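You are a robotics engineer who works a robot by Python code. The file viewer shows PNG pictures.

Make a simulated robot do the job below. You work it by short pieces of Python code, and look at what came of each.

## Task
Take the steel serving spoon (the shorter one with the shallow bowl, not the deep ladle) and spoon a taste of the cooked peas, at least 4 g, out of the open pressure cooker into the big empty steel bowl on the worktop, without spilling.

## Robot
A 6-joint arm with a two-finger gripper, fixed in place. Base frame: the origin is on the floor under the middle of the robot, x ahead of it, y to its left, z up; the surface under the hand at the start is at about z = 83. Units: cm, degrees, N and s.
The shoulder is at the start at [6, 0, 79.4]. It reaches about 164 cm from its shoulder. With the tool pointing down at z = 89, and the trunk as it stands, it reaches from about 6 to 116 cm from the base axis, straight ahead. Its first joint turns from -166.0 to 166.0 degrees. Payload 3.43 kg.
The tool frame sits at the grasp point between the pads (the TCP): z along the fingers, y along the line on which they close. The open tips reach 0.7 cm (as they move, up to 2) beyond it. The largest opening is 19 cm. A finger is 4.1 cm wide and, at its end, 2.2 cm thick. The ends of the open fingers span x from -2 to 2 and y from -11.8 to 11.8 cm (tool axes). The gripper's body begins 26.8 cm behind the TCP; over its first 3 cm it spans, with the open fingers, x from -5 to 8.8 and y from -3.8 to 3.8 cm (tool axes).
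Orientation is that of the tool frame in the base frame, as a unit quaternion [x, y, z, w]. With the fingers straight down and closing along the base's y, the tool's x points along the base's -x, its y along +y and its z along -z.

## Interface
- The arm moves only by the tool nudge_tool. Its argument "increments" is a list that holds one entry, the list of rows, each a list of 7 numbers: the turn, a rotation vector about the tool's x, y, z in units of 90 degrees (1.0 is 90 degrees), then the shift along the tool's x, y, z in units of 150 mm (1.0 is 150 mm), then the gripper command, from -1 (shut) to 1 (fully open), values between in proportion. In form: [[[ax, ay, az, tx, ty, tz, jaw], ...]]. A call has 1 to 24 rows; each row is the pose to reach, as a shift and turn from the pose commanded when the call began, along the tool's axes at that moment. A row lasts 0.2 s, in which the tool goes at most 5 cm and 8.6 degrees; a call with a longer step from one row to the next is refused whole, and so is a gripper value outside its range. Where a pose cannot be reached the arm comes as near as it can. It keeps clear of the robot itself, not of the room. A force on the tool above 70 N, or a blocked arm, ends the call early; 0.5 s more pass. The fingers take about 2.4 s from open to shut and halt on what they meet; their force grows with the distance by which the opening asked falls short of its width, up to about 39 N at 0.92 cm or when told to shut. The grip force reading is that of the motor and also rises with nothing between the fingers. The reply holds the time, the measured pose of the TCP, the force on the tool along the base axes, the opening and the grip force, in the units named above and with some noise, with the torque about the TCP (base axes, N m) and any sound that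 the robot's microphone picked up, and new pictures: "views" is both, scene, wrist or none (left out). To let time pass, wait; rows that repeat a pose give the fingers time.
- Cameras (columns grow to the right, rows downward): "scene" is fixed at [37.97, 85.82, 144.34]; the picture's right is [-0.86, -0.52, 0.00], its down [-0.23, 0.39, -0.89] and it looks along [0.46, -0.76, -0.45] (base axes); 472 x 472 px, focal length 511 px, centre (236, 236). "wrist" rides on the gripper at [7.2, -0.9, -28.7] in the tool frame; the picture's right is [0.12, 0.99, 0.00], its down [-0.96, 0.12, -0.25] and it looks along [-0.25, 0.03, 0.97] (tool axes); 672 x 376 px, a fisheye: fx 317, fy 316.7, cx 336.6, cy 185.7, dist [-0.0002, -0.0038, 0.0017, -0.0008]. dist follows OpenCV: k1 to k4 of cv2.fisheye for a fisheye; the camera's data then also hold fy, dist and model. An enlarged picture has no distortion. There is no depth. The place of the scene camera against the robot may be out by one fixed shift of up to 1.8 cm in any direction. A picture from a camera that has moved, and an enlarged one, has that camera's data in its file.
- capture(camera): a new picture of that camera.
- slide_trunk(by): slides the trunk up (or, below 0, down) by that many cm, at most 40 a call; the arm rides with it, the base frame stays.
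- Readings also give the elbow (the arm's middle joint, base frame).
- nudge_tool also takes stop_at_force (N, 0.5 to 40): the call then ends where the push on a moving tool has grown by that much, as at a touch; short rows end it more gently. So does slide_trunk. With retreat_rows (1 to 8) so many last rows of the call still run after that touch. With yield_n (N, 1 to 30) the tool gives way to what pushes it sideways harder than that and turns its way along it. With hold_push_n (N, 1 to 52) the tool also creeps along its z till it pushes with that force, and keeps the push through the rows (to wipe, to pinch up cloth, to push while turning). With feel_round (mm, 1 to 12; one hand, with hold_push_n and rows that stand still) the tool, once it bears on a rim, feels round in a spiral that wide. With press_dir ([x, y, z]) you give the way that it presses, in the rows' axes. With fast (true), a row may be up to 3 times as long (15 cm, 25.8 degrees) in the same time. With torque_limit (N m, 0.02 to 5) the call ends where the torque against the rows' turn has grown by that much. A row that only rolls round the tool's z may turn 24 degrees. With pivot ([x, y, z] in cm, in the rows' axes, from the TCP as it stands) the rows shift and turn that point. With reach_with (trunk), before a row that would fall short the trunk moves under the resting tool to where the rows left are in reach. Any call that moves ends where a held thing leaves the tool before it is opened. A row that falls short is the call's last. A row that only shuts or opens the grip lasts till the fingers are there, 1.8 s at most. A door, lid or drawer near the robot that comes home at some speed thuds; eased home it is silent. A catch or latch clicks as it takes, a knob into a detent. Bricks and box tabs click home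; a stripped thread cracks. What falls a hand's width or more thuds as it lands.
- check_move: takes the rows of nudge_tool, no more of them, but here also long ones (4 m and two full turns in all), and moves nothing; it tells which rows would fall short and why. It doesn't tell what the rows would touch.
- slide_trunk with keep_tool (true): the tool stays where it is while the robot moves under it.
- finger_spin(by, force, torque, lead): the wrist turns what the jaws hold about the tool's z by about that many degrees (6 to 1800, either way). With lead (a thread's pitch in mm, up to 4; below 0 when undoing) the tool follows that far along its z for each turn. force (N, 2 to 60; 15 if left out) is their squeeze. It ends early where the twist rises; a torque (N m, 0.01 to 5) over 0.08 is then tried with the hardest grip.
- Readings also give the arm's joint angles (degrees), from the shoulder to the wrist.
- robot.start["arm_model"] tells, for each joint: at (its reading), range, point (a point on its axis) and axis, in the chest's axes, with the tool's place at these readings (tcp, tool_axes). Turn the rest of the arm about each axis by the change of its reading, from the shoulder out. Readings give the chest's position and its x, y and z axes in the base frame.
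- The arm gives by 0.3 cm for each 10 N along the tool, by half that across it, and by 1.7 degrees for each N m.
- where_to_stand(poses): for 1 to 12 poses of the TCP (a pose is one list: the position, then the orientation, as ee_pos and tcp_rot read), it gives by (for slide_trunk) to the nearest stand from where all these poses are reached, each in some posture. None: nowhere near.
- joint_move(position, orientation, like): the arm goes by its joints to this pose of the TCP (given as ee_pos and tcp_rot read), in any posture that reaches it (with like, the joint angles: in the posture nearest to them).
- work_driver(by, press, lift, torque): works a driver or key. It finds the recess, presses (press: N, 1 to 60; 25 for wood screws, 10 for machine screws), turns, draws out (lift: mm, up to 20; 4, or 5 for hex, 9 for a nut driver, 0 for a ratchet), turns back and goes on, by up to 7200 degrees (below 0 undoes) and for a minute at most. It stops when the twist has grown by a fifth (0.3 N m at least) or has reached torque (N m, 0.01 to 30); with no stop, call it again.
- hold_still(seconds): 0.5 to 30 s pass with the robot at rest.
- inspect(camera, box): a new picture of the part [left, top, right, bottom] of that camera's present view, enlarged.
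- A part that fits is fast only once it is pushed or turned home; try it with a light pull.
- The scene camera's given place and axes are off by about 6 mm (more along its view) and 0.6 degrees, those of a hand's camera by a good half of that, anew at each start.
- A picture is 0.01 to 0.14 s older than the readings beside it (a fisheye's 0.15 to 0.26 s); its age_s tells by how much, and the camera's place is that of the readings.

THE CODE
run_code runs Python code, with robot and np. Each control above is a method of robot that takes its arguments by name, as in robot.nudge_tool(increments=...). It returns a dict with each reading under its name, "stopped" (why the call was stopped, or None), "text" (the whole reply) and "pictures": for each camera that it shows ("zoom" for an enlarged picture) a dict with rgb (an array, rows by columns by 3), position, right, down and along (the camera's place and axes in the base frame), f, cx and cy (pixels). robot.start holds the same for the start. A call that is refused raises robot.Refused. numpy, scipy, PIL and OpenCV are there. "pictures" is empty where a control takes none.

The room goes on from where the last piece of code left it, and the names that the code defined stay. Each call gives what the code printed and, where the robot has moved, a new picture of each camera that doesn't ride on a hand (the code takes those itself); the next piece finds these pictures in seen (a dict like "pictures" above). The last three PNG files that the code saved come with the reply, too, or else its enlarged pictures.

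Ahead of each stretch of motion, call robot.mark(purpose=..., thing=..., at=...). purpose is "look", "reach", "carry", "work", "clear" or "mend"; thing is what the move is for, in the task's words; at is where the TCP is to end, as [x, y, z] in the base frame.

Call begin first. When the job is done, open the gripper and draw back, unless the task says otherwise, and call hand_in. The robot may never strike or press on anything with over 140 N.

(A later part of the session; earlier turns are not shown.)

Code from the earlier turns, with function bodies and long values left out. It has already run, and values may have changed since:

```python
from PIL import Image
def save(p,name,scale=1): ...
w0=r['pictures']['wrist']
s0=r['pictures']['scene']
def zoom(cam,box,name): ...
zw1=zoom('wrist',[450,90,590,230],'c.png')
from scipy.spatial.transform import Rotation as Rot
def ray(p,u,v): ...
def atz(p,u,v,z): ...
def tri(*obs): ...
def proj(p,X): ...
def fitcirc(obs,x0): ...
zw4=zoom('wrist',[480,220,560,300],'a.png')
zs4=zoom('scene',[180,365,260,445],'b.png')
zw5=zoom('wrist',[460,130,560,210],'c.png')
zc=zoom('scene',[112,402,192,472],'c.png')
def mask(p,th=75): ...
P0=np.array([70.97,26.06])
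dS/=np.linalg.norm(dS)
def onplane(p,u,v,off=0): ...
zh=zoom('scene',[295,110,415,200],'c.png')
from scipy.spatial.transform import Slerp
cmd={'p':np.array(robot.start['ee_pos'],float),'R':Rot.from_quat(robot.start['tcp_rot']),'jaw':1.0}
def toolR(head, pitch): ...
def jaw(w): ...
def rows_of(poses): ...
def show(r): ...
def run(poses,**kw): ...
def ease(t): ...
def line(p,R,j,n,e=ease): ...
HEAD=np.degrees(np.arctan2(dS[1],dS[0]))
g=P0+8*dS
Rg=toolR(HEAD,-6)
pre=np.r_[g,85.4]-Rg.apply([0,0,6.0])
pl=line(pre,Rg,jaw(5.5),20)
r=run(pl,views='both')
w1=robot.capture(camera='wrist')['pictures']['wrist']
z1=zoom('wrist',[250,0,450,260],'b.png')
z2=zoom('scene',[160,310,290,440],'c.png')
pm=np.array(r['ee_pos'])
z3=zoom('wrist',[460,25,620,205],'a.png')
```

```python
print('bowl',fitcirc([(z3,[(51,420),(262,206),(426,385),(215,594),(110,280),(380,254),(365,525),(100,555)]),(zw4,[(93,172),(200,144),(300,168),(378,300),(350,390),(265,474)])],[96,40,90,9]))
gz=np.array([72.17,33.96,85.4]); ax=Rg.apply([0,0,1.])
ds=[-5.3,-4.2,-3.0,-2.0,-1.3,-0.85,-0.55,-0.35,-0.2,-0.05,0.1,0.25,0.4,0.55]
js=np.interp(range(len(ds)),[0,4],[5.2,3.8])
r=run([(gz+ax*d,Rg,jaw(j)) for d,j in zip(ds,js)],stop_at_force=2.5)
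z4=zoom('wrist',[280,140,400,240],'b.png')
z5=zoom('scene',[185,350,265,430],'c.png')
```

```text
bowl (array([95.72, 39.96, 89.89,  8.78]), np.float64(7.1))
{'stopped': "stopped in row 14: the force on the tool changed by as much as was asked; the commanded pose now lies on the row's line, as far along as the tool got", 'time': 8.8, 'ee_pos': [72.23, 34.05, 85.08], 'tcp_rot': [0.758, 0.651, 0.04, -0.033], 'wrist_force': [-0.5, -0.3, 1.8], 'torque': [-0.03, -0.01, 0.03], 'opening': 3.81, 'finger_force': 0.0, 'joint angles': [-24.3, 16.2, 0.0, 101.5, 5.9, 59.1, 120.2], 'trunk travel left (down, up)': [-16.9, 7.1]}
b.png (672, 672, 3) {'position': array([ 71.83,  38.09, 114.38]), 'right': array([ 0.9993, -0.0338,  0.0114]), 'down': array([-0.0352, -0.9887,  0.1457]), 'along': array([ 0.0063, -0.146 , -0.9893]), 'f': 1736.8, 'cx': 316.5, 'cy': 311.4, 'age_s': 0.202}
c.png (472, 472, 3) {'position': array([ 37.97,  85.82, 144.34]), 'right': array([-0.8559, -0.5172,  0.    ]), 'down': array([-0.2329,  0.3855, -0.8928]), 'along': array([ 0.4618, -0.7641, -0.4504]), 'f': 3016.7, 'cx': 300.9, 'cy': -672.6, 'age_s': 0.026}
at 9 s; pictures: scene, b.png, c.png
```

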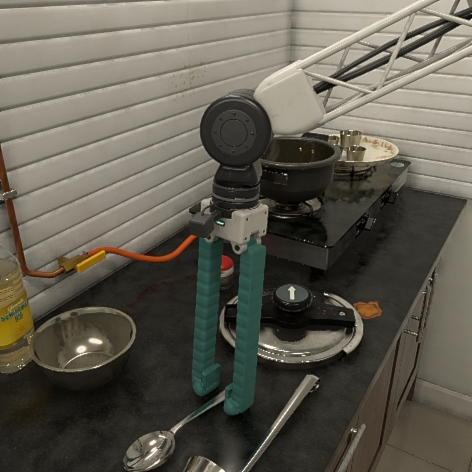

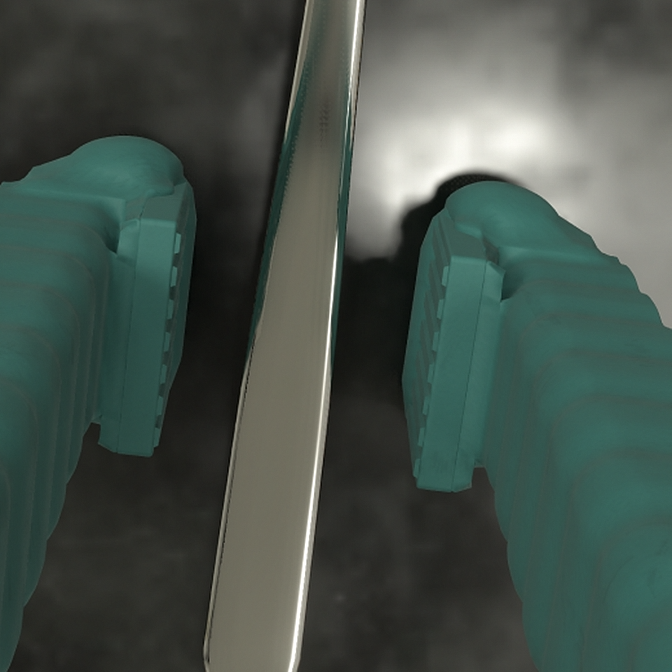

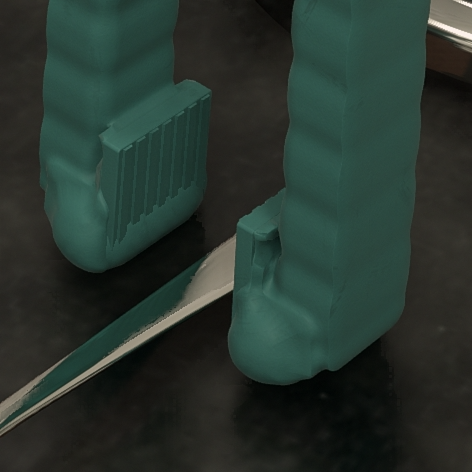

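```python
pg=cmd['p']+np.array([0,0,0.08]); cmd['R']=Rg
r=run([(pg,Rg,jaw(w)) for w in (3.2,2.5,1.9,1.3,0.6,0,0)])
G=dict(p=np.array(r['ee_pos']),R=Rot.from_quat(r['tcp_rot']))
z4=zoom('wrist',[280,140,400,240],'b.png')
z5=zoom('scene',[110,322,260,472],'c.png')
zG=zoom('wrist',[250,0,450,260],'a.png')
```

```text
{'stopped': None, 'time': 16.0, 'ee_pos': [72.06, 33.86, 85.3], 'tcp_rot': [0.758, 0.651, 0.04, -0.032], 'wrist_force': [0.2, -0.9, 4.8], 'torque': [-0.03, -0.02, 0.03], 'opening': 0.96, 'finger_force': 11.9, 'joint angles': [-24.4, 16.2, 0.0, 101.3, 5.7, 59.3, 120.4], 'trunk travel left (down, up)': [-16.9, 7.1]}
mean force: [-0.17, -0.37, 4.33]
b.png (672, 672, 3) {'position': array([ 71.79,  38.28, 114.67]), 'right': array([ 0.9993, -0.0343,  0.0139]), 'down': array([-0.036 , -0.9885,  0.1466]), 'along': array([ 0.0087, -0.1469, -0.9891]), 'f': 1736.8, 'cx': 316.5, 'cy': 311.4, 'age_s': 0.189}
c.png (472, 472, 3) {'position': array([ 37.97,  85.82, 144.34]), 'right': array([-0.8559, -0.5172,  0.    ]), 'down': array([-0.2329,  0.3855, -0.8928]), 'along': array([ 0.4618, -0.7641, -0.4504]), 'f': 1608.9, 'cx': 396.5, 'cy': -270.6, 'age_s': 0.046}
a.png (672, 672, 3) {'position': array([ 71.79,  38.28, 114.67]), 'right': array([ 0.9993, -0.0343,  0.0139]), 'down': array([-0.036 , -0.9885,  0.1466]), 'along': array([ 0.0087, -0.1469, -0.9891]), 'f': 706.5, 'cx': 297.5, 'cy': 495.1, 'age_s': 0.189}
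at 16 s; pictures: scene, b.png, c.png, a.png
```

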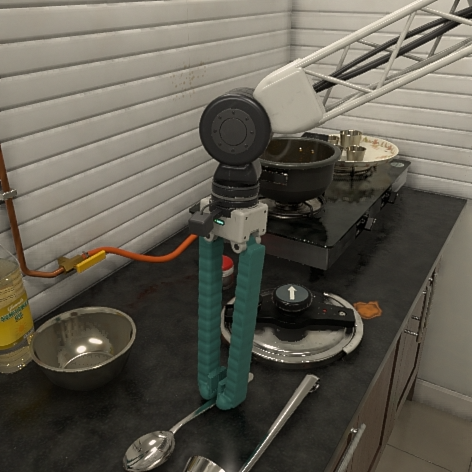

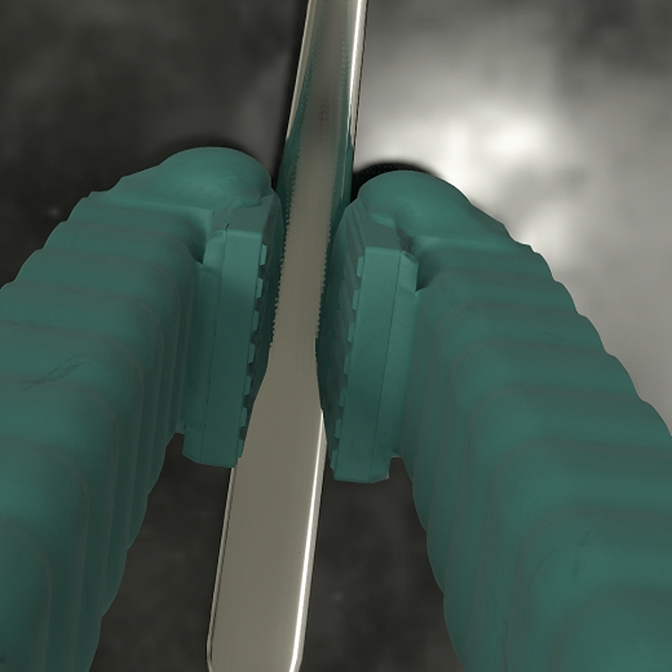

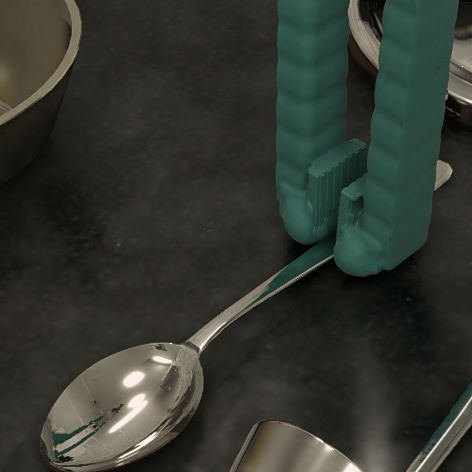

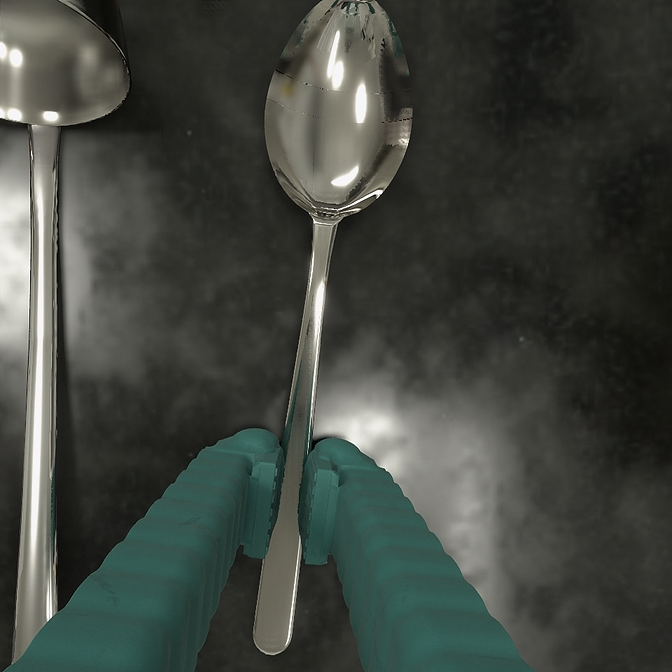

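```python
r=robot.hold_still(seconds=0.5); show(r); print(r['text'])
z4=zoom('wrist',[280,140,400,240],'b.png')
z5=zoom('scene',[185,350,265,430],'c.png')
```

```text
{'stopped': None, 'time': 16.5, 'ee_pos': [72.06, 33.86, 85.3], 'tcp_rot': [0.758, 0.651, 0.04, -0.032], 'wrist_force': [0.1, 0.0, 4.8], 'torque': [-0.02, 0.0, 0.01], 'opening': 0.96, 'finger_force': 12.4, 'joint angles': [-24.4, 16.2, 0.0, 101.3, 5.7, 59.3, 120.4], 'trunk travel left (down, up)': [-16.9, 7.1]}
mean force: [0.02, -0.45, 4.44]
time: 16.5
ee_pos: [72.06, 33.86, 85.3]
tcp_rot: [0.758, 0.651, 0.04, -0.032]
wrist_force: [0.1, 0.0, 4.8]
mean force: [0.02, -0.45, 4.44]
torque: [-0.02, 0.0, 0.01]
opening: 0.96
finger_force: 12.4
joint angles: [-24.4, 16.2, 0.0, 101.3, 5.7, 59.3, 120.4]
elbow: [28.04, 10.1, 146.18]
trunk travel left (down, up): [-16.9, 7.1]
chest position: [-0.01, 0.01, 79.35]
chest axes: [[1.0, 0.0, 0.0], [0.0, 1.0, -0.0001], [0.0, 0.0001, 1.0]]
b.png (672, 672, 3) {'position': array([ 71.79,  38.28, 114.68]), 'right': array([ 0.9993, -0.0342,  0.0139]), 'down': array([-0.0359, -0.9885,  0.1465]), 'along': array([ 0.0087, -0.1469, -0.9891]), 'f': 1736.8, 'cx': 316.5, 'cy': 311.4, 'age_s': 0.197}
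c.png (472, 472, 3) {'position': array([ 37.97,  85.82, 144.34]), 'right': array([-0.8559, -0.5172,  0.    ]), 'down': array([-0.2329,  0.3855, -0.8928]), 'along': array([ 0.4618, -0.7641, -0.4504]), 'f': 3016.7, 'cx': 300.9, 'cy': -672.6, 'age_s': 0.02}
at 17 s; pictures: scene, b.png, c.png
```

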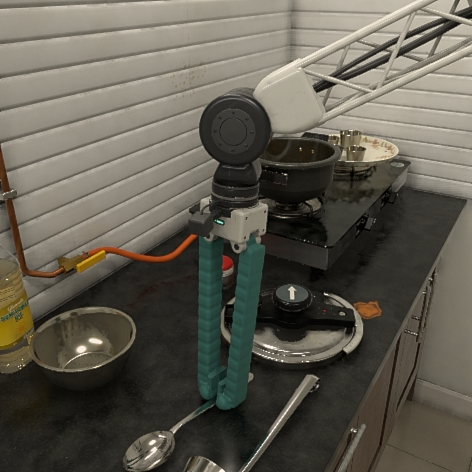

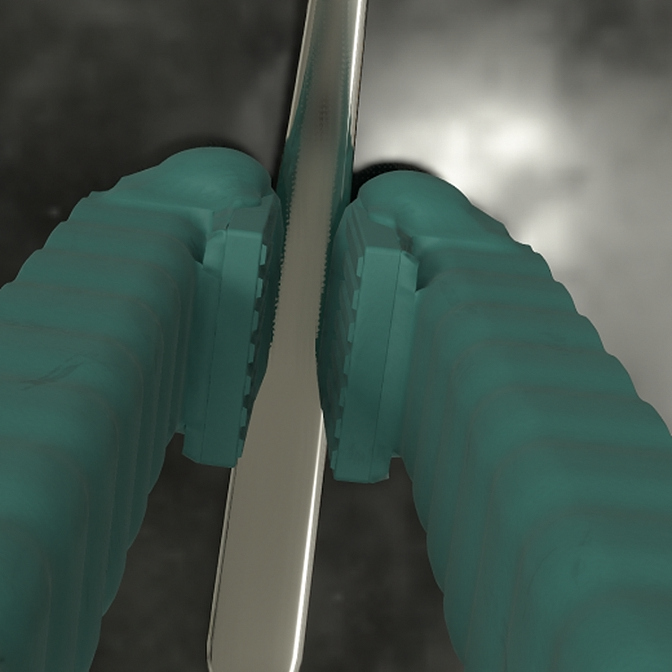

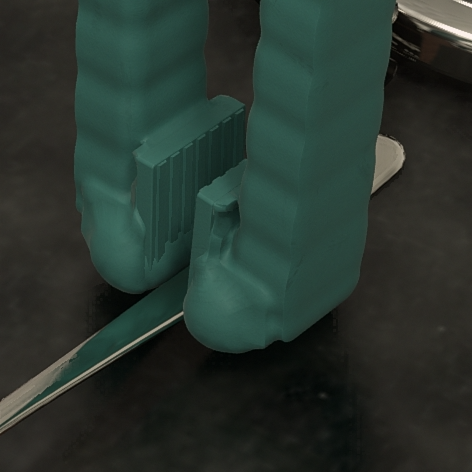

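```python
g2=np.r_[np.array([72.13,33.96])+5.5*dS,85.2]
robot.mark(purpose='mend',thing='steel serving spoon',at=[float(v) for v in g2])
p0=cmd['p'].copy(); up=np.array([0,0,0.25])
pl=[(p0+up*0.5,Rg,jaw(3.2)),(p0+up,Rg,jaw(3.2)),(p0+up*1.2,Rg,jaw(3.2))]
for i in range(1,6):
    t=ease(i/5); pl.append((p0+(g2-p0)*t+up*1.2*(1-t*t),Rg,jaw(3.2)))
r=run(pl)
z4=zoom('wrist',[280,140,400,240],'a.png')
if not r['stopped'] and abs(r['wrist_force'][2])<2:
    r=run([(g2,Rg,-1.0)]*2)
z4=zoom('wrist',[280,140,400,240],'b.png')
z5=zoom('scene',[165,365,245,445],'c.png')
```

```text
{'stopped': None, 'time': 18.5, 'ee_pos': [73.03, 39.25, 85.34], 'tcp_rot': [0.758, 0.651, 0.039, -0.033], 'wrist_force': [-0.5, -0.2, -0.5], 'torque': [-0.03, 0.02, -0.03], 'opening': 3.27, 'finger_force': 0.2, 'joint angles': [-27.9, 18.5, 0.0, 97.7, 5.3, 60.4, 124.2], 'trunk travel left (down, up)': [-16.9, 7.1]}
a.png (672, 672, 3) {'position': array([ 72.75,  43.54, 114.58]), 'right': array([ 0.9993, -0.0349,  0.0133]), 'down': array([-0.0365, -0.9879,  0.1505]), 'along': array([ 0.008 , -0.1508, -0.9886]), 'f': 1736.8, 'cx': 316.5, 'cy': 311.4, 'age_s': 0.192}
{'stopped': None, 'time': 19.9, 'ee_pos': [73.03, 39.26, 85.32], 'tcp_rot': [0.758, 0.651, 0.039, -0.033], 'wrist_force': [-0.4, -0.4, -0.1], 'torque': [0.04, 0.0, 0.05], 'opening': 1.11, 'finger_force': 38.5, 'joint angles': [-27.9, 18.5, 0.0, 97.7, 5.3, 60.3, 124.1], 'trunk travel left (down, up)': [-16.9, 7.1]}
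mean force: [0.09, -0.05, 0.08]
b.png (672, 672, 3) {'position': array([ 72.74,  43.53, 114.56]), 'right': array([ 0.9993, -0.0346,  0.0133]), 'down': array([-0.0362, -0.988 ,  0.1496]), 'along': array([ 0.008 , -0.15  , -0.9887]), 'f': 1736.8, 'cx': 316.5, 'cy': 311.4, 'age_s': 0.186}
c.png (472, 472, 3) {'position': array([ 37.97,  85.82, 144.34]), 'right': array([-0.8559, -0.5172,  0.    ]), 'down': array([-0.2329,  0.3855, -0.8928]), 'along': array([ 0.4618, -0.7641, -0.4504]), 'f': 3016.7, 'cx': 418.9, 'cy': -761.1, 'age_s': 0.043}
at 20 s; pictures: scene, a.png, b.png, c.png
```

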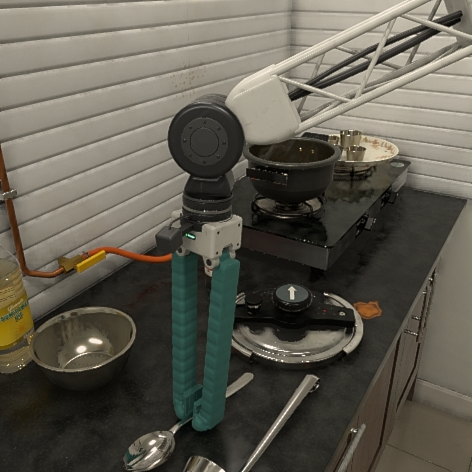

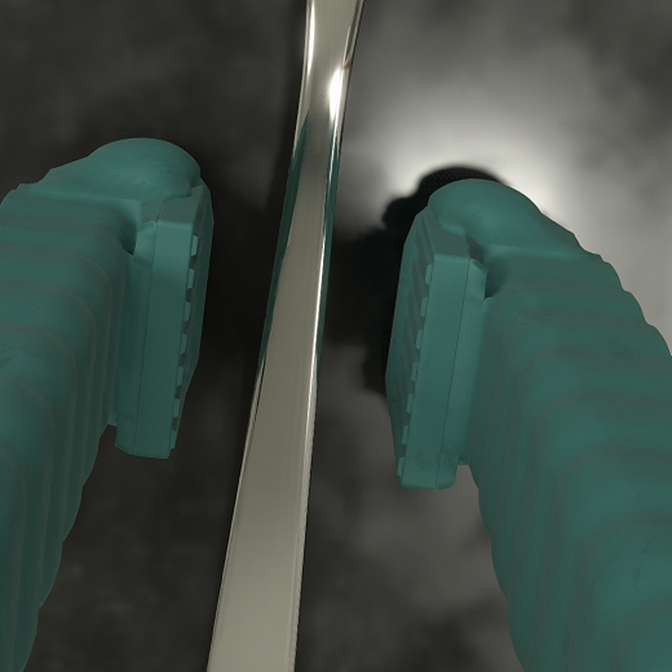

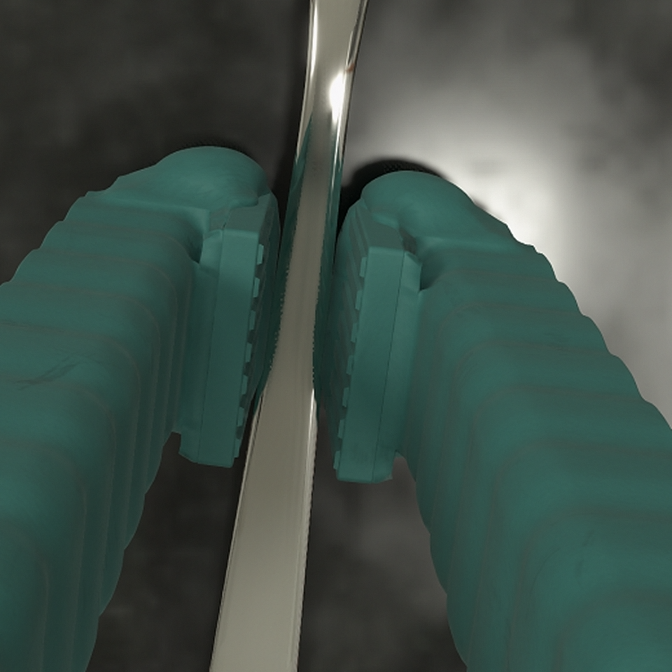

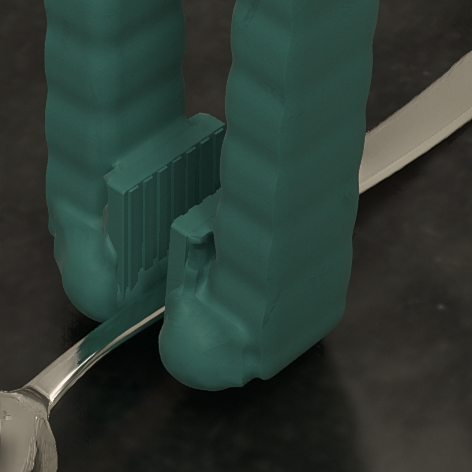

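```python
G=dict(p=np.array(r['ee_pos']),R=Rot.from_quat(r['tcp_rot']))
zG=zoom('wrist',[270,0,430,160],'g.png')
from scipy.special import comb
def spoonR(head,pitch,roll=0):
    # spoon frame: x forward, y right, z down
    return toolR(head,pitch)*Rot.from_euler('x',roll,degrees=True)
R_st=spoonR(HEAD,0).inv()*Rg
TIP=np.array([13.7,0,0.6]); BC=np.array([9.5,0,0.65])
def pose(pt,head,pitch,roll=0,ref=TIP):
    Rs=spoonR(head,pitch,roll); return (np.array(pt,float)-Rs.apply(ref),Rs*R_st,-1.0)
def bez(C,t):
    C=np.array(C,float); n=len(C)-1
    return sum(comb(n,k)*t**k*(1-t)**(n-k)*C[k] for k in range(n+1))
# outline points of spoon and fingers in spoon frame
SP=[[f,0,h] for f,h in zip(np.linspace(-13.4,5.4,20),np.interp(np.linspace(-13.4,5.4,20),[-13.4,-11,-7,-2,3,5.4],[2.27,2.27,1.85,1.2,0.7,0.9]))]
for a in np.linspace(0,2*np.pi,16,endpoint=False):
    for q in (1,0.85,0.5,0): SP.append([9.5+4.2*q*np.cos(a),2.95*q*np.sin(a),0.65+1.62*np.sqrt(1-q*q)])
for f in (-2.1,2.1):
    for y in (-2.9,2.9):
        for z in (2,0,-3,-6,-10): SP.append(R_st.apply([f,y,z]))
SP=np.array(SP)
def world(ps): return ps[0]+(ps[1]*R_st.inv()).apply(SP)
def steps(pl):
    P=[cmd['p']]+[q[0] for q in pl]; R=[cmd['R']]+[q[1] for q in pl]
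    return max(np.linalg.norm(P[i+1]-P[i]) for i in range(len(pl))).round(2), max(np.degrees((R[i].inv()*R[i+1]).magnitude()) for i in range(len(pl))).round(2)
t0=cmd['p']+spoonR(HEAD,0).apply(TIP); print(t0)
C=[np.r_[t0,0],np.r_[t0+[0,0,30],0],[82,18,117,0],[87.7,-23.5,111.5,25]]
tt=np.linspace(0,1,400); B=np.array([bez(C,t) for t in tt]); S=np.r_[0,np.cumsum(np.linalg.norm(np.diff(B[:,:3],axis=0),axis=1))]; print(S[-1])
def trap(n,k):
    v=np.minimum(1,np.minimum(np.arange(1,n+1)/(k+1),np.arange(n,0,-1)/(k+1))); return np.cumsum(v)/v.sum()
pl=[]
for s in trap(24,4):
    b=bez(C,np.interp(s*S[-1],S,tt)); pl.append(pose(b[:3],HEAD,b[3]))
print(steps(pl))
for q in pl[::2]:
    W=world(q); print(q[0].round(1),'tail',W[0].round(1),'minz',W[:,2].min().round(1))
print(robot.check_move(increments=[rows_of(pl)])['text'])
```

```text
g.png (672, 672, 3) {'position': array([ 72.74,  43.53, 114.56]), 'right': array([ 0.9993, -0.0346,  0.0133]), 'down': array([-0.0362, -0.988 ,  0.1496]), 'along': array([ 0.008 , -0.15  , -0.9887]), 'f': 1106.8, 'cx': 278.5, 'cy': 761.9, 'age_s': 0.186}
[75.12500811 52.92496576 84.6       ]
93.28681795974678
(np.float64(4.73), np.float64(2.36))
[73.  39.4 86.1] tail [70.9 26.1 83.9] minz 83.9
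[73.1 38.9 90.8] tail [71.  25.7 88.5] minz 88.5
[73.6 36.3 98.7] tail [71.5 23.  96.5] minz 96.4
[ 74.7  30.3 105.8] tail [ 72.6  17.  103.7] minz 103.4
[ 76.2  22.3 110.6] tail [ 74.1   9.  108.8] minz 108.0
[ 77.7  13.5 113.7] tail [ 75.6   0.2 112.3] minz 110.7
[ 79.3   4.5 115.5] tail [ 77.2  -8.9 114.8] minz 112.2
[ 80.8  -4.6 116.7] tail [ 78.7 -18.  116.7] minz 112.7
[ 82.3 -13.6 117.4] tail [ 80.2 -27.  118.2] minz 112.7
[ 83.7 -22.5 117.7] tail [ 81.6 -35.8 119.6] minz 112.3
[ 85.  -30.3 117.8] tail [ 82.9 -43.5 120.7] minz 111.6
[ 85.7 -34.7 117.8] tail [ 83.6 -47.6 121.3] minz 111.1
every row is in reach
at 20 s; pictures: scene, g.png
```

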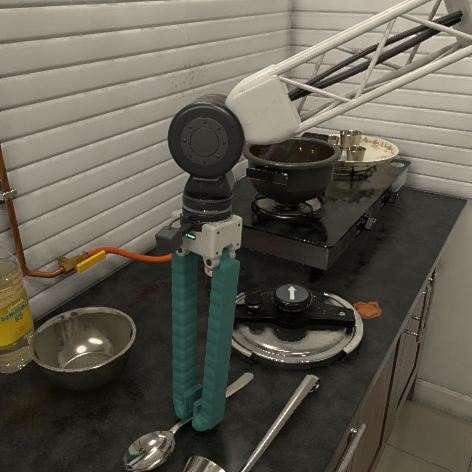

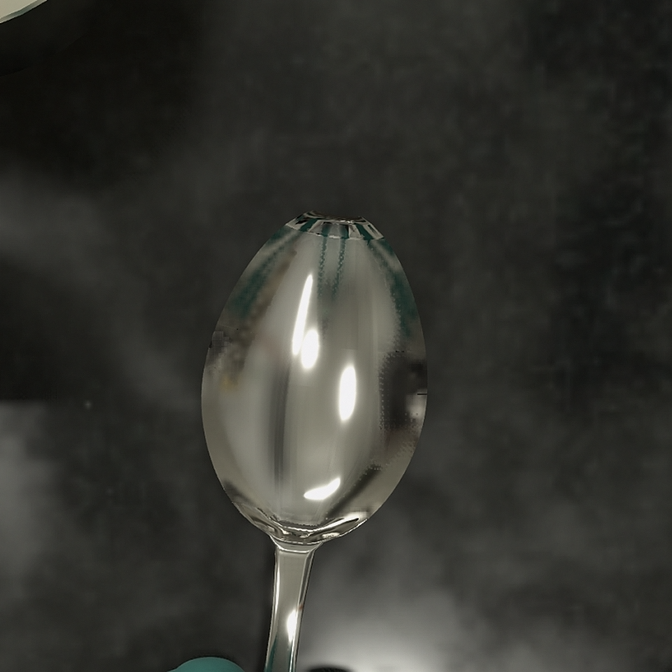

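```python
robot.mark(purpose='carry',thing='steel serving spoon',at=[float(v) for v in pl[-1][0]])
r=run(pl)
w2=robot.capture(camera='wrist')['pictures']['wrist']; save(w2,'a.png',2)
z6=zoom('wrist',[270,0,430,160],'b.png')
z7=zoom('scene',[225,70,375,220],'c.png')
```

```text
{'stopped': 'stopped in row 8: the held thing left the tool; the commanded pose is now the measured one', 'time': 21.9, 'ee_pos': [75.07, 28.75, 106.85], 'tcp_rot': [0.76, 0.648, 0.035, -0.03], 'wrist_force': [0.0, -0.1, 0.9], 'torque': [-0.07, -0.02, -0.02], 'opening': 0.01, 'finger_force': 33.3, 'joint angles': [-20.0, 13.8, 0.0, 80.2, 4.6, 83.6, 118.7], 'trunk travel left (down, up)': [-16.9, 7.1]}
b.png (672, 672, 3) {'position': array([ 74.74,  33.39, 136.01]), 'right': array([ 0.9992, -0.0391,  0.0086]), 'down': array([-0.04  , -0.9863,  0.1601]), 'along': array([ 0.0023, -0.1603, -0.9871]), 'f': 1106.8, 'cx': 278.5, 'cy': 761.9, 'age_s': 0.201}
c.png (472, 472, 3) {'position': array([ 37.97,  85.82, 144.34]), 'right': array([-0.8559, -0.5172,  0.    ]), 'down': array([-0.2329,  0.3855, -0.8928]), 'along': array([ 0.4618, -0.7641, -0.4504]), 'f': 1608.9, 'cx': 34.6, 'cy': 522.3, 'age_s': 0.024}
at 22 s; pictures: scene, a.png, b.png, c.png
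```

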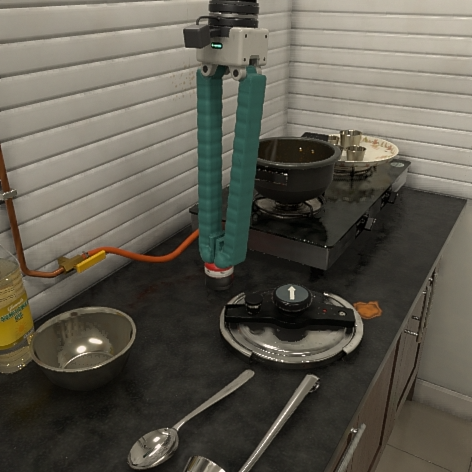

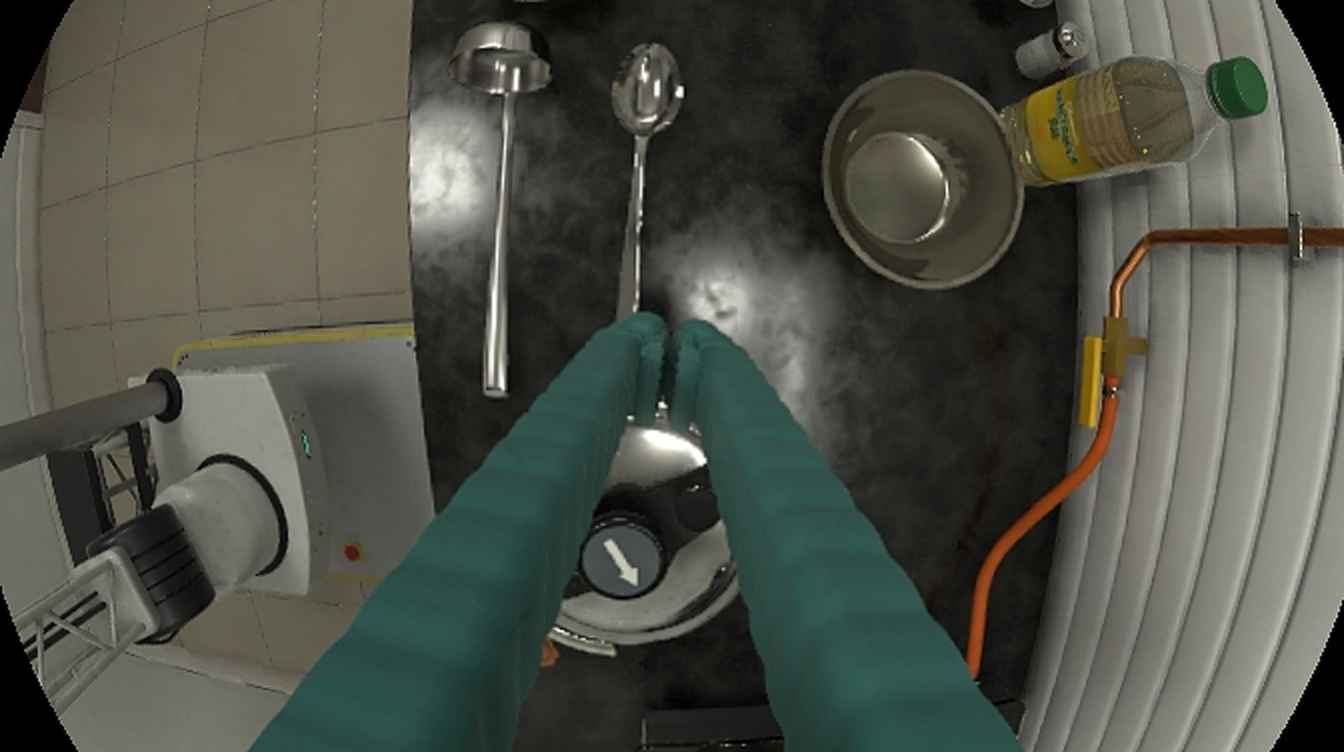

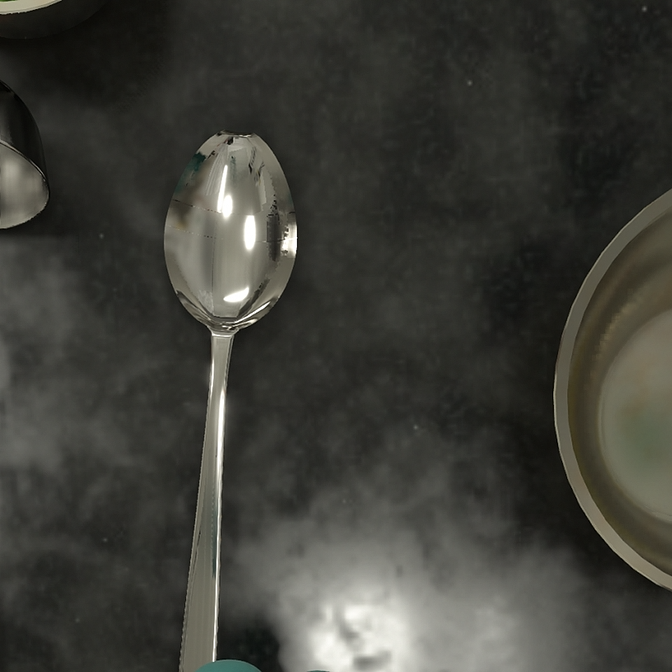

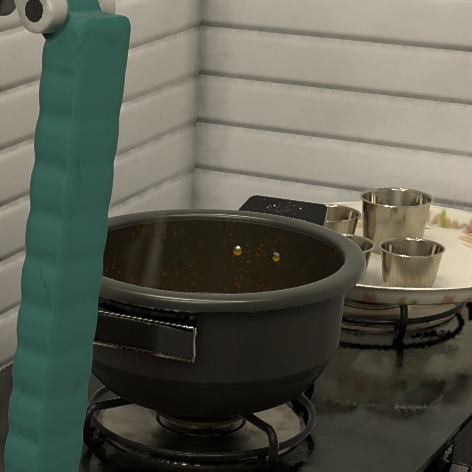

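```python
print(r['text'])
z8=zoom('scene',[185,205,265,285],'a.png')
z9=zoom('scene',[130,365,230,465],'b.png')
z10=zoom('wrist',[285,40,405,160],'c.png')
for p,n in ((z9,'b.png'),(z10,'c.png')):
    im=(np.clip(p['rgb']/255.,0,1)**0.6*255).astype(np.uint8); Image.fromarray(im).resize((944,944) if n=='b.png' else (672,672),Image.LANCZOS).save(n)
save(z8,'a.png',2)
```

```text
time: 21.9
ee_pos: [75.07, 28.75, 106.85]
tcp_rot: [0.76, 0.648, 0.035, -0.03]
wrist_force: [0.0, -0.1, 0.9]
torque: [-0.07, -0.02, -0.02]
opening: 0.01
finger_force: 33.3
joint angles: [-20.0, 13.8, 0.0, 80.2, 4.6, 83.6, 118.7]
elbow: [26.05, 7.41, 147.07]
joints allow a turn about the tool's z of: [50.0, -290.0]
trunk travel left (down, up): [-16.9, 7.1]
chest position: [-0.01, 0.01, 79.35]
chest axes: [[1.0, 0.0001, -0.0001], [-0.0001, 1.0, -0.0002], [0.0001, 0.0002, 1.0]]
stopped in row 8: the held thing left the tool; the commanded pose is now the measured one
a.png (472, 472, 3) {'position': array([ 37.97,  85.82, 144.34]), 'right': array([-0.8559, -0.5172,  0.    ]), 'down': array([-0.2329,  0.3855, -0.8928]), 'along': array([ 0.4618, -0.7641, -0.4504]), 'f': 3016.7, 'cx': 300.9, 'cy': 182.9, 'age_s': 0.024}
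b.png (472, 472, 3) {'position': array([ 37.97,  85.82, 144.34]), 'right': array([-0.8559, -0.5172,  0.    ]), 'down': array([-0.2329,  0.3855, -0.8928]), 'along': array([ 0.4618, -0.7641, -0.4504]), 'f': 2413.4, 'cx': 500.3, 'cy': -608.9, 'age_s': 0.024}
c.png (672, 672, 3) {'position': array([ 74.74,  33.39, 136.01]), 'right': array([ 0.9992, -0.0391,  0.0086]), 'down': array([-0.04  , -0.9863,  0.1601]), 'along': array([ 0.0023, -0.1603, -0.9871]), 'f': 1588.3, 'cx': 288.7, 'cy': 801.0, 'age_s': 0.201}
at 22 s; pictures: b.png, c.png, a.png
```

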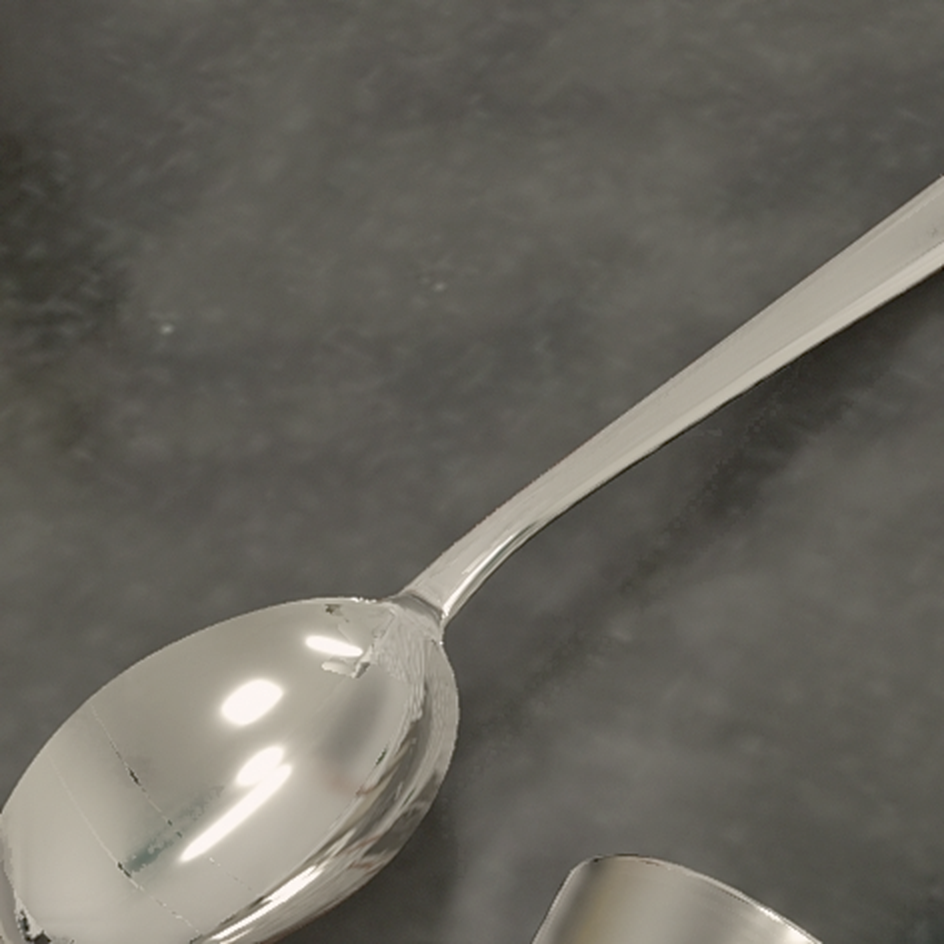

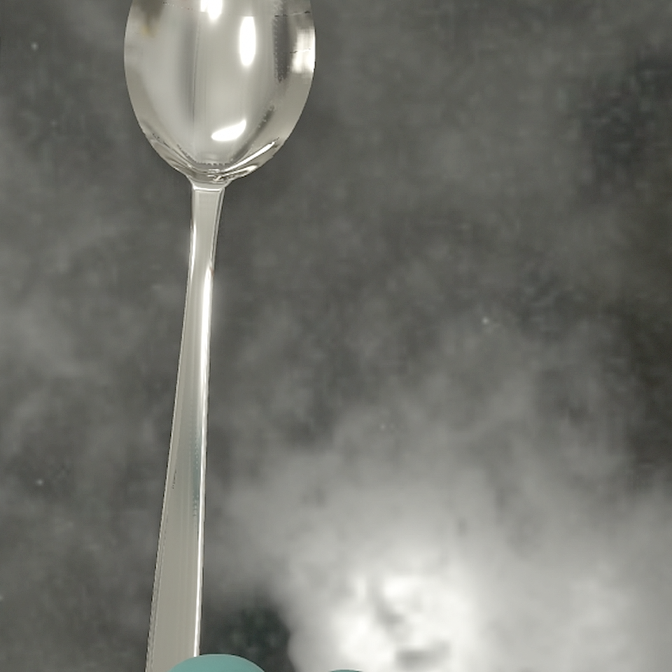

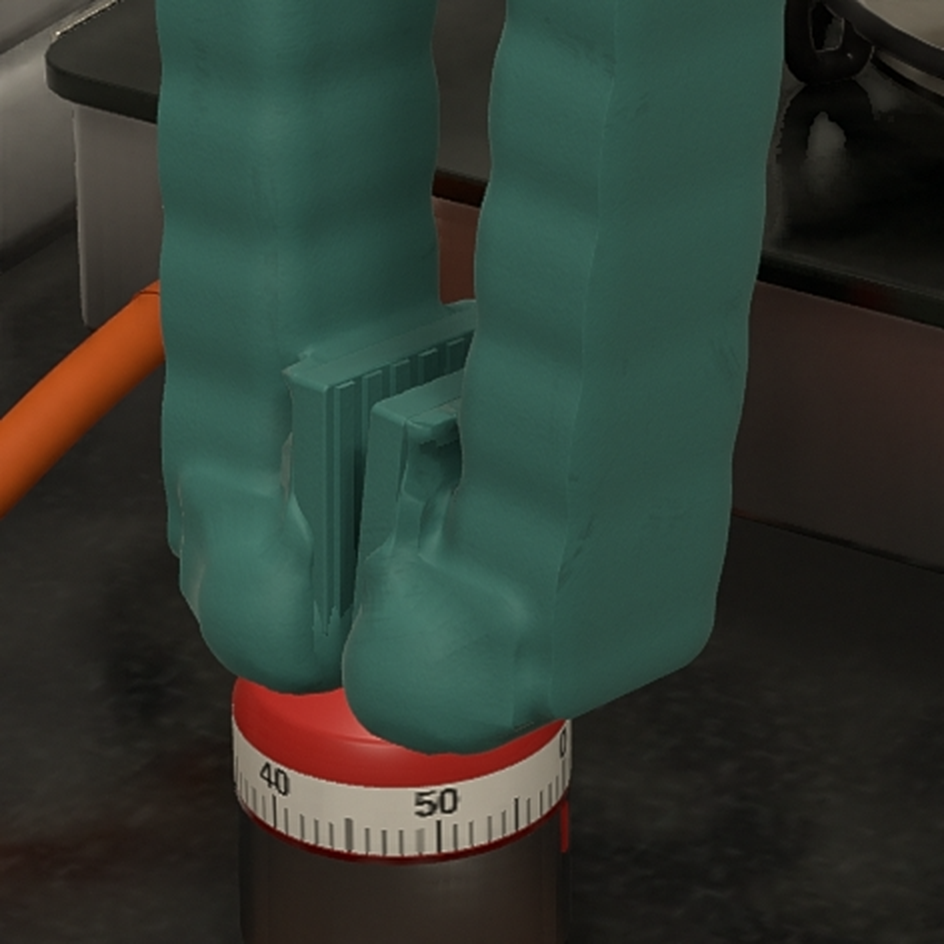

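```python
ZT=83.05
A=[atz(z9,167/2-.25,328/2-.25,ZT),atz(z9,439/2-.25,287/2-.25,ZT)]
Bw=[atz(z10,486,321,ZT),atz(z10,382,427,ZT)]
print(A,Bw, atz(z1,486,335,ZT), atz(z10,35,45,ZT), atz(z1,208,164,ZT), atz(zG,87,405,ZT))
sh=Bw[0]-A[0]; print('shift',sh)
z9c=dict(z9); z9c['position']=z9['position']+sh
print('neck',tri((z9c,428/2,604/2),(z10,208,187)),tri((z9c,406/2,590/2),(z10,225,187)),tri((z9c,447/2,622/2),(z10,192,185)))
a=atz(z10,205,230,85.0); b=atz(z10,174,650,84.0); d2=(a-b)[:2]; d2/=np.linalg.norm(d2); n2=np.array([d2[1],-d2[0],0]); print(a,b,np.degrees(np.arctan2(d2[1],d2[0])))
neck=atz(z10,208,187,84.8)
m=mask(z9,75)
for u in range(225,470,15):
    v0=int(290-(u-225)*0.73); col=np.where(m[v0-35:v0+35,u])[0]+v0-35
    o,d=ray(z9c,u,(col.min()+col.max())/2); X=o+d*((a-o)@n2)/(d@n2); print(u,round(18.9+(X-neck)[:2]@d2,2),round(X[2]-ZT,2))
# fingertip: pad top corner and ridge end in tool frame
pm=np.array(r['ee_pos']); Rm=Rot.from_quat(r['tcp_rot'])
z11=zoom('wrist',[300,145,370,225],'a.png')
```

```text
[array([82.51971928, 39.92455351, 83.05      ]), array([79.09278764, 36.71989144, 83.05      ])] [array([81.83142839, 40.19485855, 83.05      ]), array([78.3806758 , 36.99113141, 83.05      ])] [81.98597688 40.08786889 83.05      ] [67.86239491 49.07911285 83.05      ] [67.9111665  48.99921319 83.05      ] [68.09412417 48.82324347 83.05      ]
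shift [-6.88290882e-01  2.70305041e-01  1.42108547e-14]
neck (array([73.1 , 44.18, 85.09]), [0.05, 0.05]) (array([73.59, 44.15, 85.08]), [0.08, 0.08]) (array([72.63, 44.28, 85.06]), [0.02, 0.02])
[72.98409613 42.97297451 85.        ] [71.31455661 30.08623306 84.        ] 82.61817209152788
225 18.21 2.0
240 17.53 2.06
255 16.85 2.1
270 16.16 2.06
285 15.47 1.97
300 14.76 1.88
315 14.05 1.77
330 13.33 1.66
345 12.6 1.55
360 11.85 1.43
375 11.1 1.29
390 10.33 1.17
405 9.56 1.05
420 8.77 0.93
435 7.97 0.78
450 7.16 0.64
465 6.34 0.49
a.png (672, 672, 3) {'position': array([ 74.74,  33.39, 136.01]), 'right': array([ 0.9992, -0.0391,  0.0086]), 'down': array([-0.04  , -0.9863,  0.1601]), 'along': array([ 0.0023, -0.1603, -0.9871]), 'f': 2506.8, 'cx': 348.7, 'cy': 342.0, 'age_s': 0.201}
at 22 s; pictures: a.png
```

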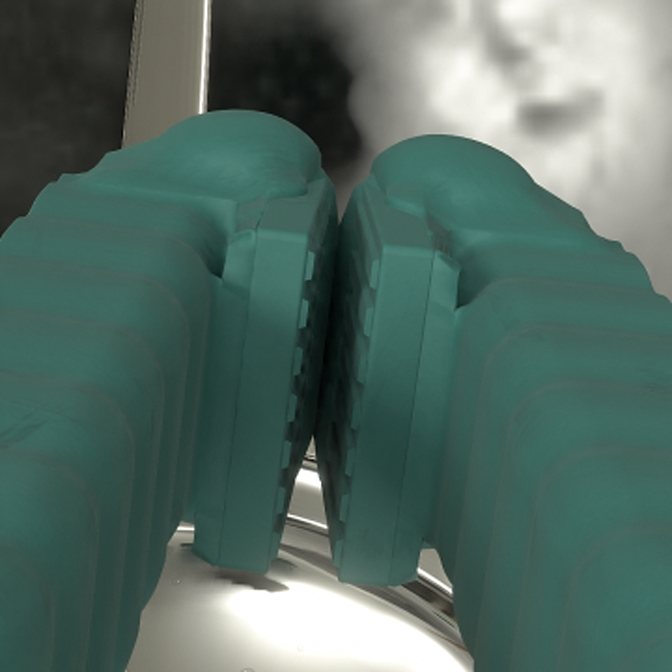

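```python
HEAD2=82.6; Rg2=toolR(HEAD2,-6); g3=np.array([73.22,40.18,85.1])
robot.mark(purpose='mend',thing='steel serving spoon',at=[float(v) for v in g3])
p0=cmd['p'].copy(); sl=Slerp([0,1],Rot.concatenate([cmd['R'],Rg2])); pl=[]
C=[p0,g3+[0,0,10],g3+[0,0,0.9]]
for i,t in enumerate(trap(12,3)):
    pl.append((bez(C,t),sl(min(1,t*1.3)),jaw(3.6)))
r=run(pl)
r=run([(g3+[0,0,d],Rg2,jaw(3.6)) for d in (0.55,0.3,0.12,0.0,-0.08)],stop_at_force=2.5)
z4=zoom('wrist',[280,140,400,240],'a.png')
zA=zoom('wrist',[270,20,430,180],'b.png')
z5=zoom('scene',[160,365,240,445],'c.png')
```

```text
{'stopped': None, 'time': 24.9, 'ee_pos': [73.12, 40.15, 85.96], 'tcp_rot': [0.751, 0.658, 0.039, -0.034], 'wrist_force': [0.4, -0.4, 0.4], 'torque': [0.01, -0.03, 0.02], 'opening': 3.63, 'finger_force': 0.0, 'joint angles': [-28.2, 18.7, 0.0, 96.6, 5.6, 61.3, 123.1], 'trunk travel left (down, up)': [-16.9, 7.1]}
{'stopped': "stopped in row 5: the force on the tool changed by as much as was asked; the commanded pose now lies on the row's line, as far along as the tool got", 'time': 26.4, 'ee_pos': [73.05, 40.25, 85.12], 'tcp_rot': [0.751, 0.658, 0.039, -0.034], 'wrist_force': [-1.3, -0.4, 0.9], 'torque': [-0.03, -0.01, -0.03], 'opening': 3.63, 'finger_force': 0.0, 'joint angles': [-28.3, 19.0, 0.0, 97.2, 5.6, 60.5, 123.2], 'trunk travel left (down, up)': [-16.9, 7.1]}
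a.png (672, 672, 3) {'position': array([ 72.69,  44.35, 114.5 ]), 'right': array([ 0.9999, -0.0126,  0.0117]), 'down': array([-0.0141, -0.9893,  0.1451]), 'along': array([ 0.0097, -0.1453, -0.9894]), 'f': 1736.8, 'cx': 316.5, 'cy': 311.4, 'age_s': 0.199}
b.png (672, 672, 3) {'position': array([ 72.69,  44.35, 114.5 ]), 'right': array([ 0.9999, -0.0126,  0.0117]), 'down': array([-0.0141, -0.9893,  0.1451]), 'along': array([ 0.0097, -0.1453, -0.9894]), 'f': 1160.6, 'cx': 277.5, 'cy': 692.6, 'age_s': 0.199}
c.png (472, 472, 3) {'position': array([ 37.97,  85.82, 144.34]), 'right': array([-0.8559, -0.5172,  0.    ]), 'down': array([-0.2329,  0.3855, -0.8928]), 'along': array([ 0.4618, -0.7641, -0.4504]), 'f': 3016.7, 'cx': 448.4, 'cy': -761.1, 'age_s': 0.023}
at 26 s; pictures: scene, a.png, b.png, c.png
```

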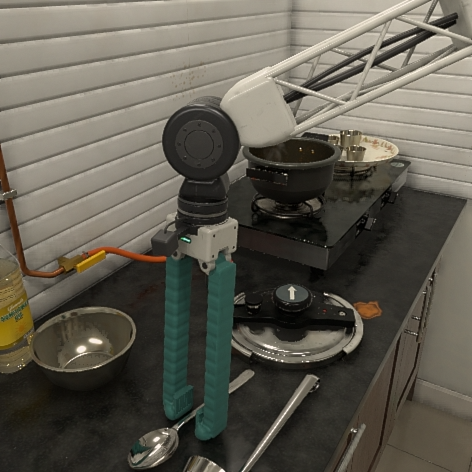

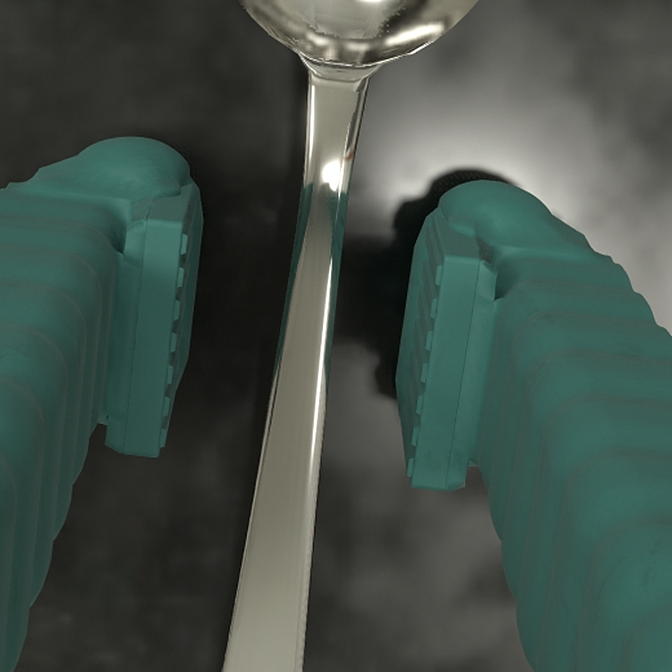

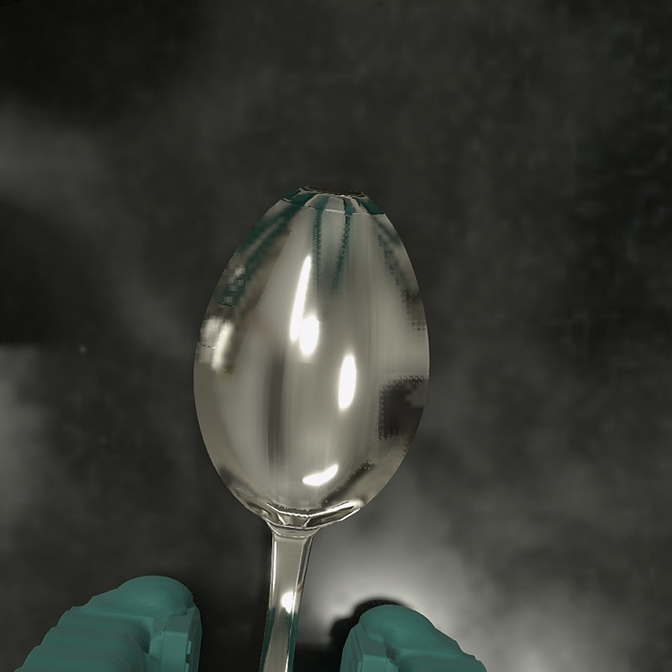

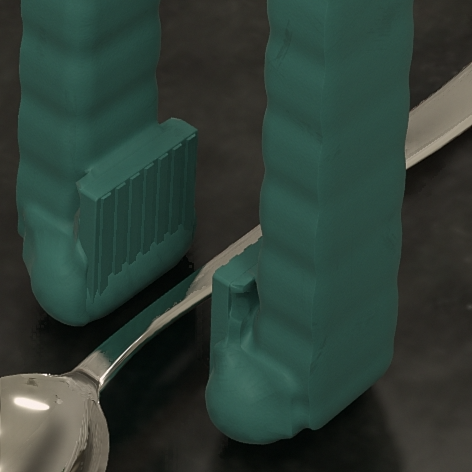

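```python
cmd['p']=np.array([73.22,40.18,85.12]); cmd['R']=Rg2
JG=jaw(0.62)
pg=cmd['p']+[0.03,0,0.04]
r=run([(pg,Rg2,JG)]*3)
z4=zoom('wrist',[280,140,400,240],'a.png')
zB=zoom('wrist',[270,20,430,180],'b.png')
z5=zoom('scene',[160,365,240,445],'c.png')
```

```text
{'stopped': None, 'time': 27.9, 'ee_pos': [73.12, 40.2, 85.3], 'tcp_rot': [0.751, 0.658, 0.039, -0.034], 'wrist_force': [0.8, 1.2, -0.3], 'torque': [0.0, 0.0, 0.01], 'opening': 0.95, 'finger_force': 9.9, 'joint angles': [-28.3, 19.0, 0.0, 97.1, 5.6, 60.6, 123.2], 'trunk travel left (down, up)': [-16.9, 7.1]}
mean force: [-0.22, 0.08, 0.03]
a.png (672, 672, 3) {'position': array([ 72.82,  44.32, 114.43]), 'right': array([ 0.9999, -0.0111,  0.0128]), 'down': array([-0.0128, -0.9894,  0.1447]), 'along': array([ 0.011 , -0.1449, -0.9894]), 'f': 1736.8, 'cx': 316.5, 'cy': 311.4, 'age_s': 0.193}
b.png (672, 672, 3) {'position': array([ 72.82,  44.32, 114.43]), 'right': array([ 0.9999, -0.0111,  0.0128]), 'down': array([-0.0128, -0.9894,  0.1447]), 'along': array([ 0.011 , -0.1449, -0.9894]), 'f': 1160.6, 'cx': 277.5, 'cy': 692.6, 'age_s': 0.193}
c.png (472, 472, 3) {'position': array([ 37.97,  85.82, 144.34]), 'right': array([-0.8559, -0.5172,  0.    ]), 'down': array([-0.2329,  0.3855, -0.8928]), 'along': array([ 0.4618, -0.7641, -0.4504]), 'f': 3016.7, 'cx': 448.4, 'cy': -761.1, 'age_s': 0.017}
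at 28 s; pictures: scene, a.png, b.png, c.png
```

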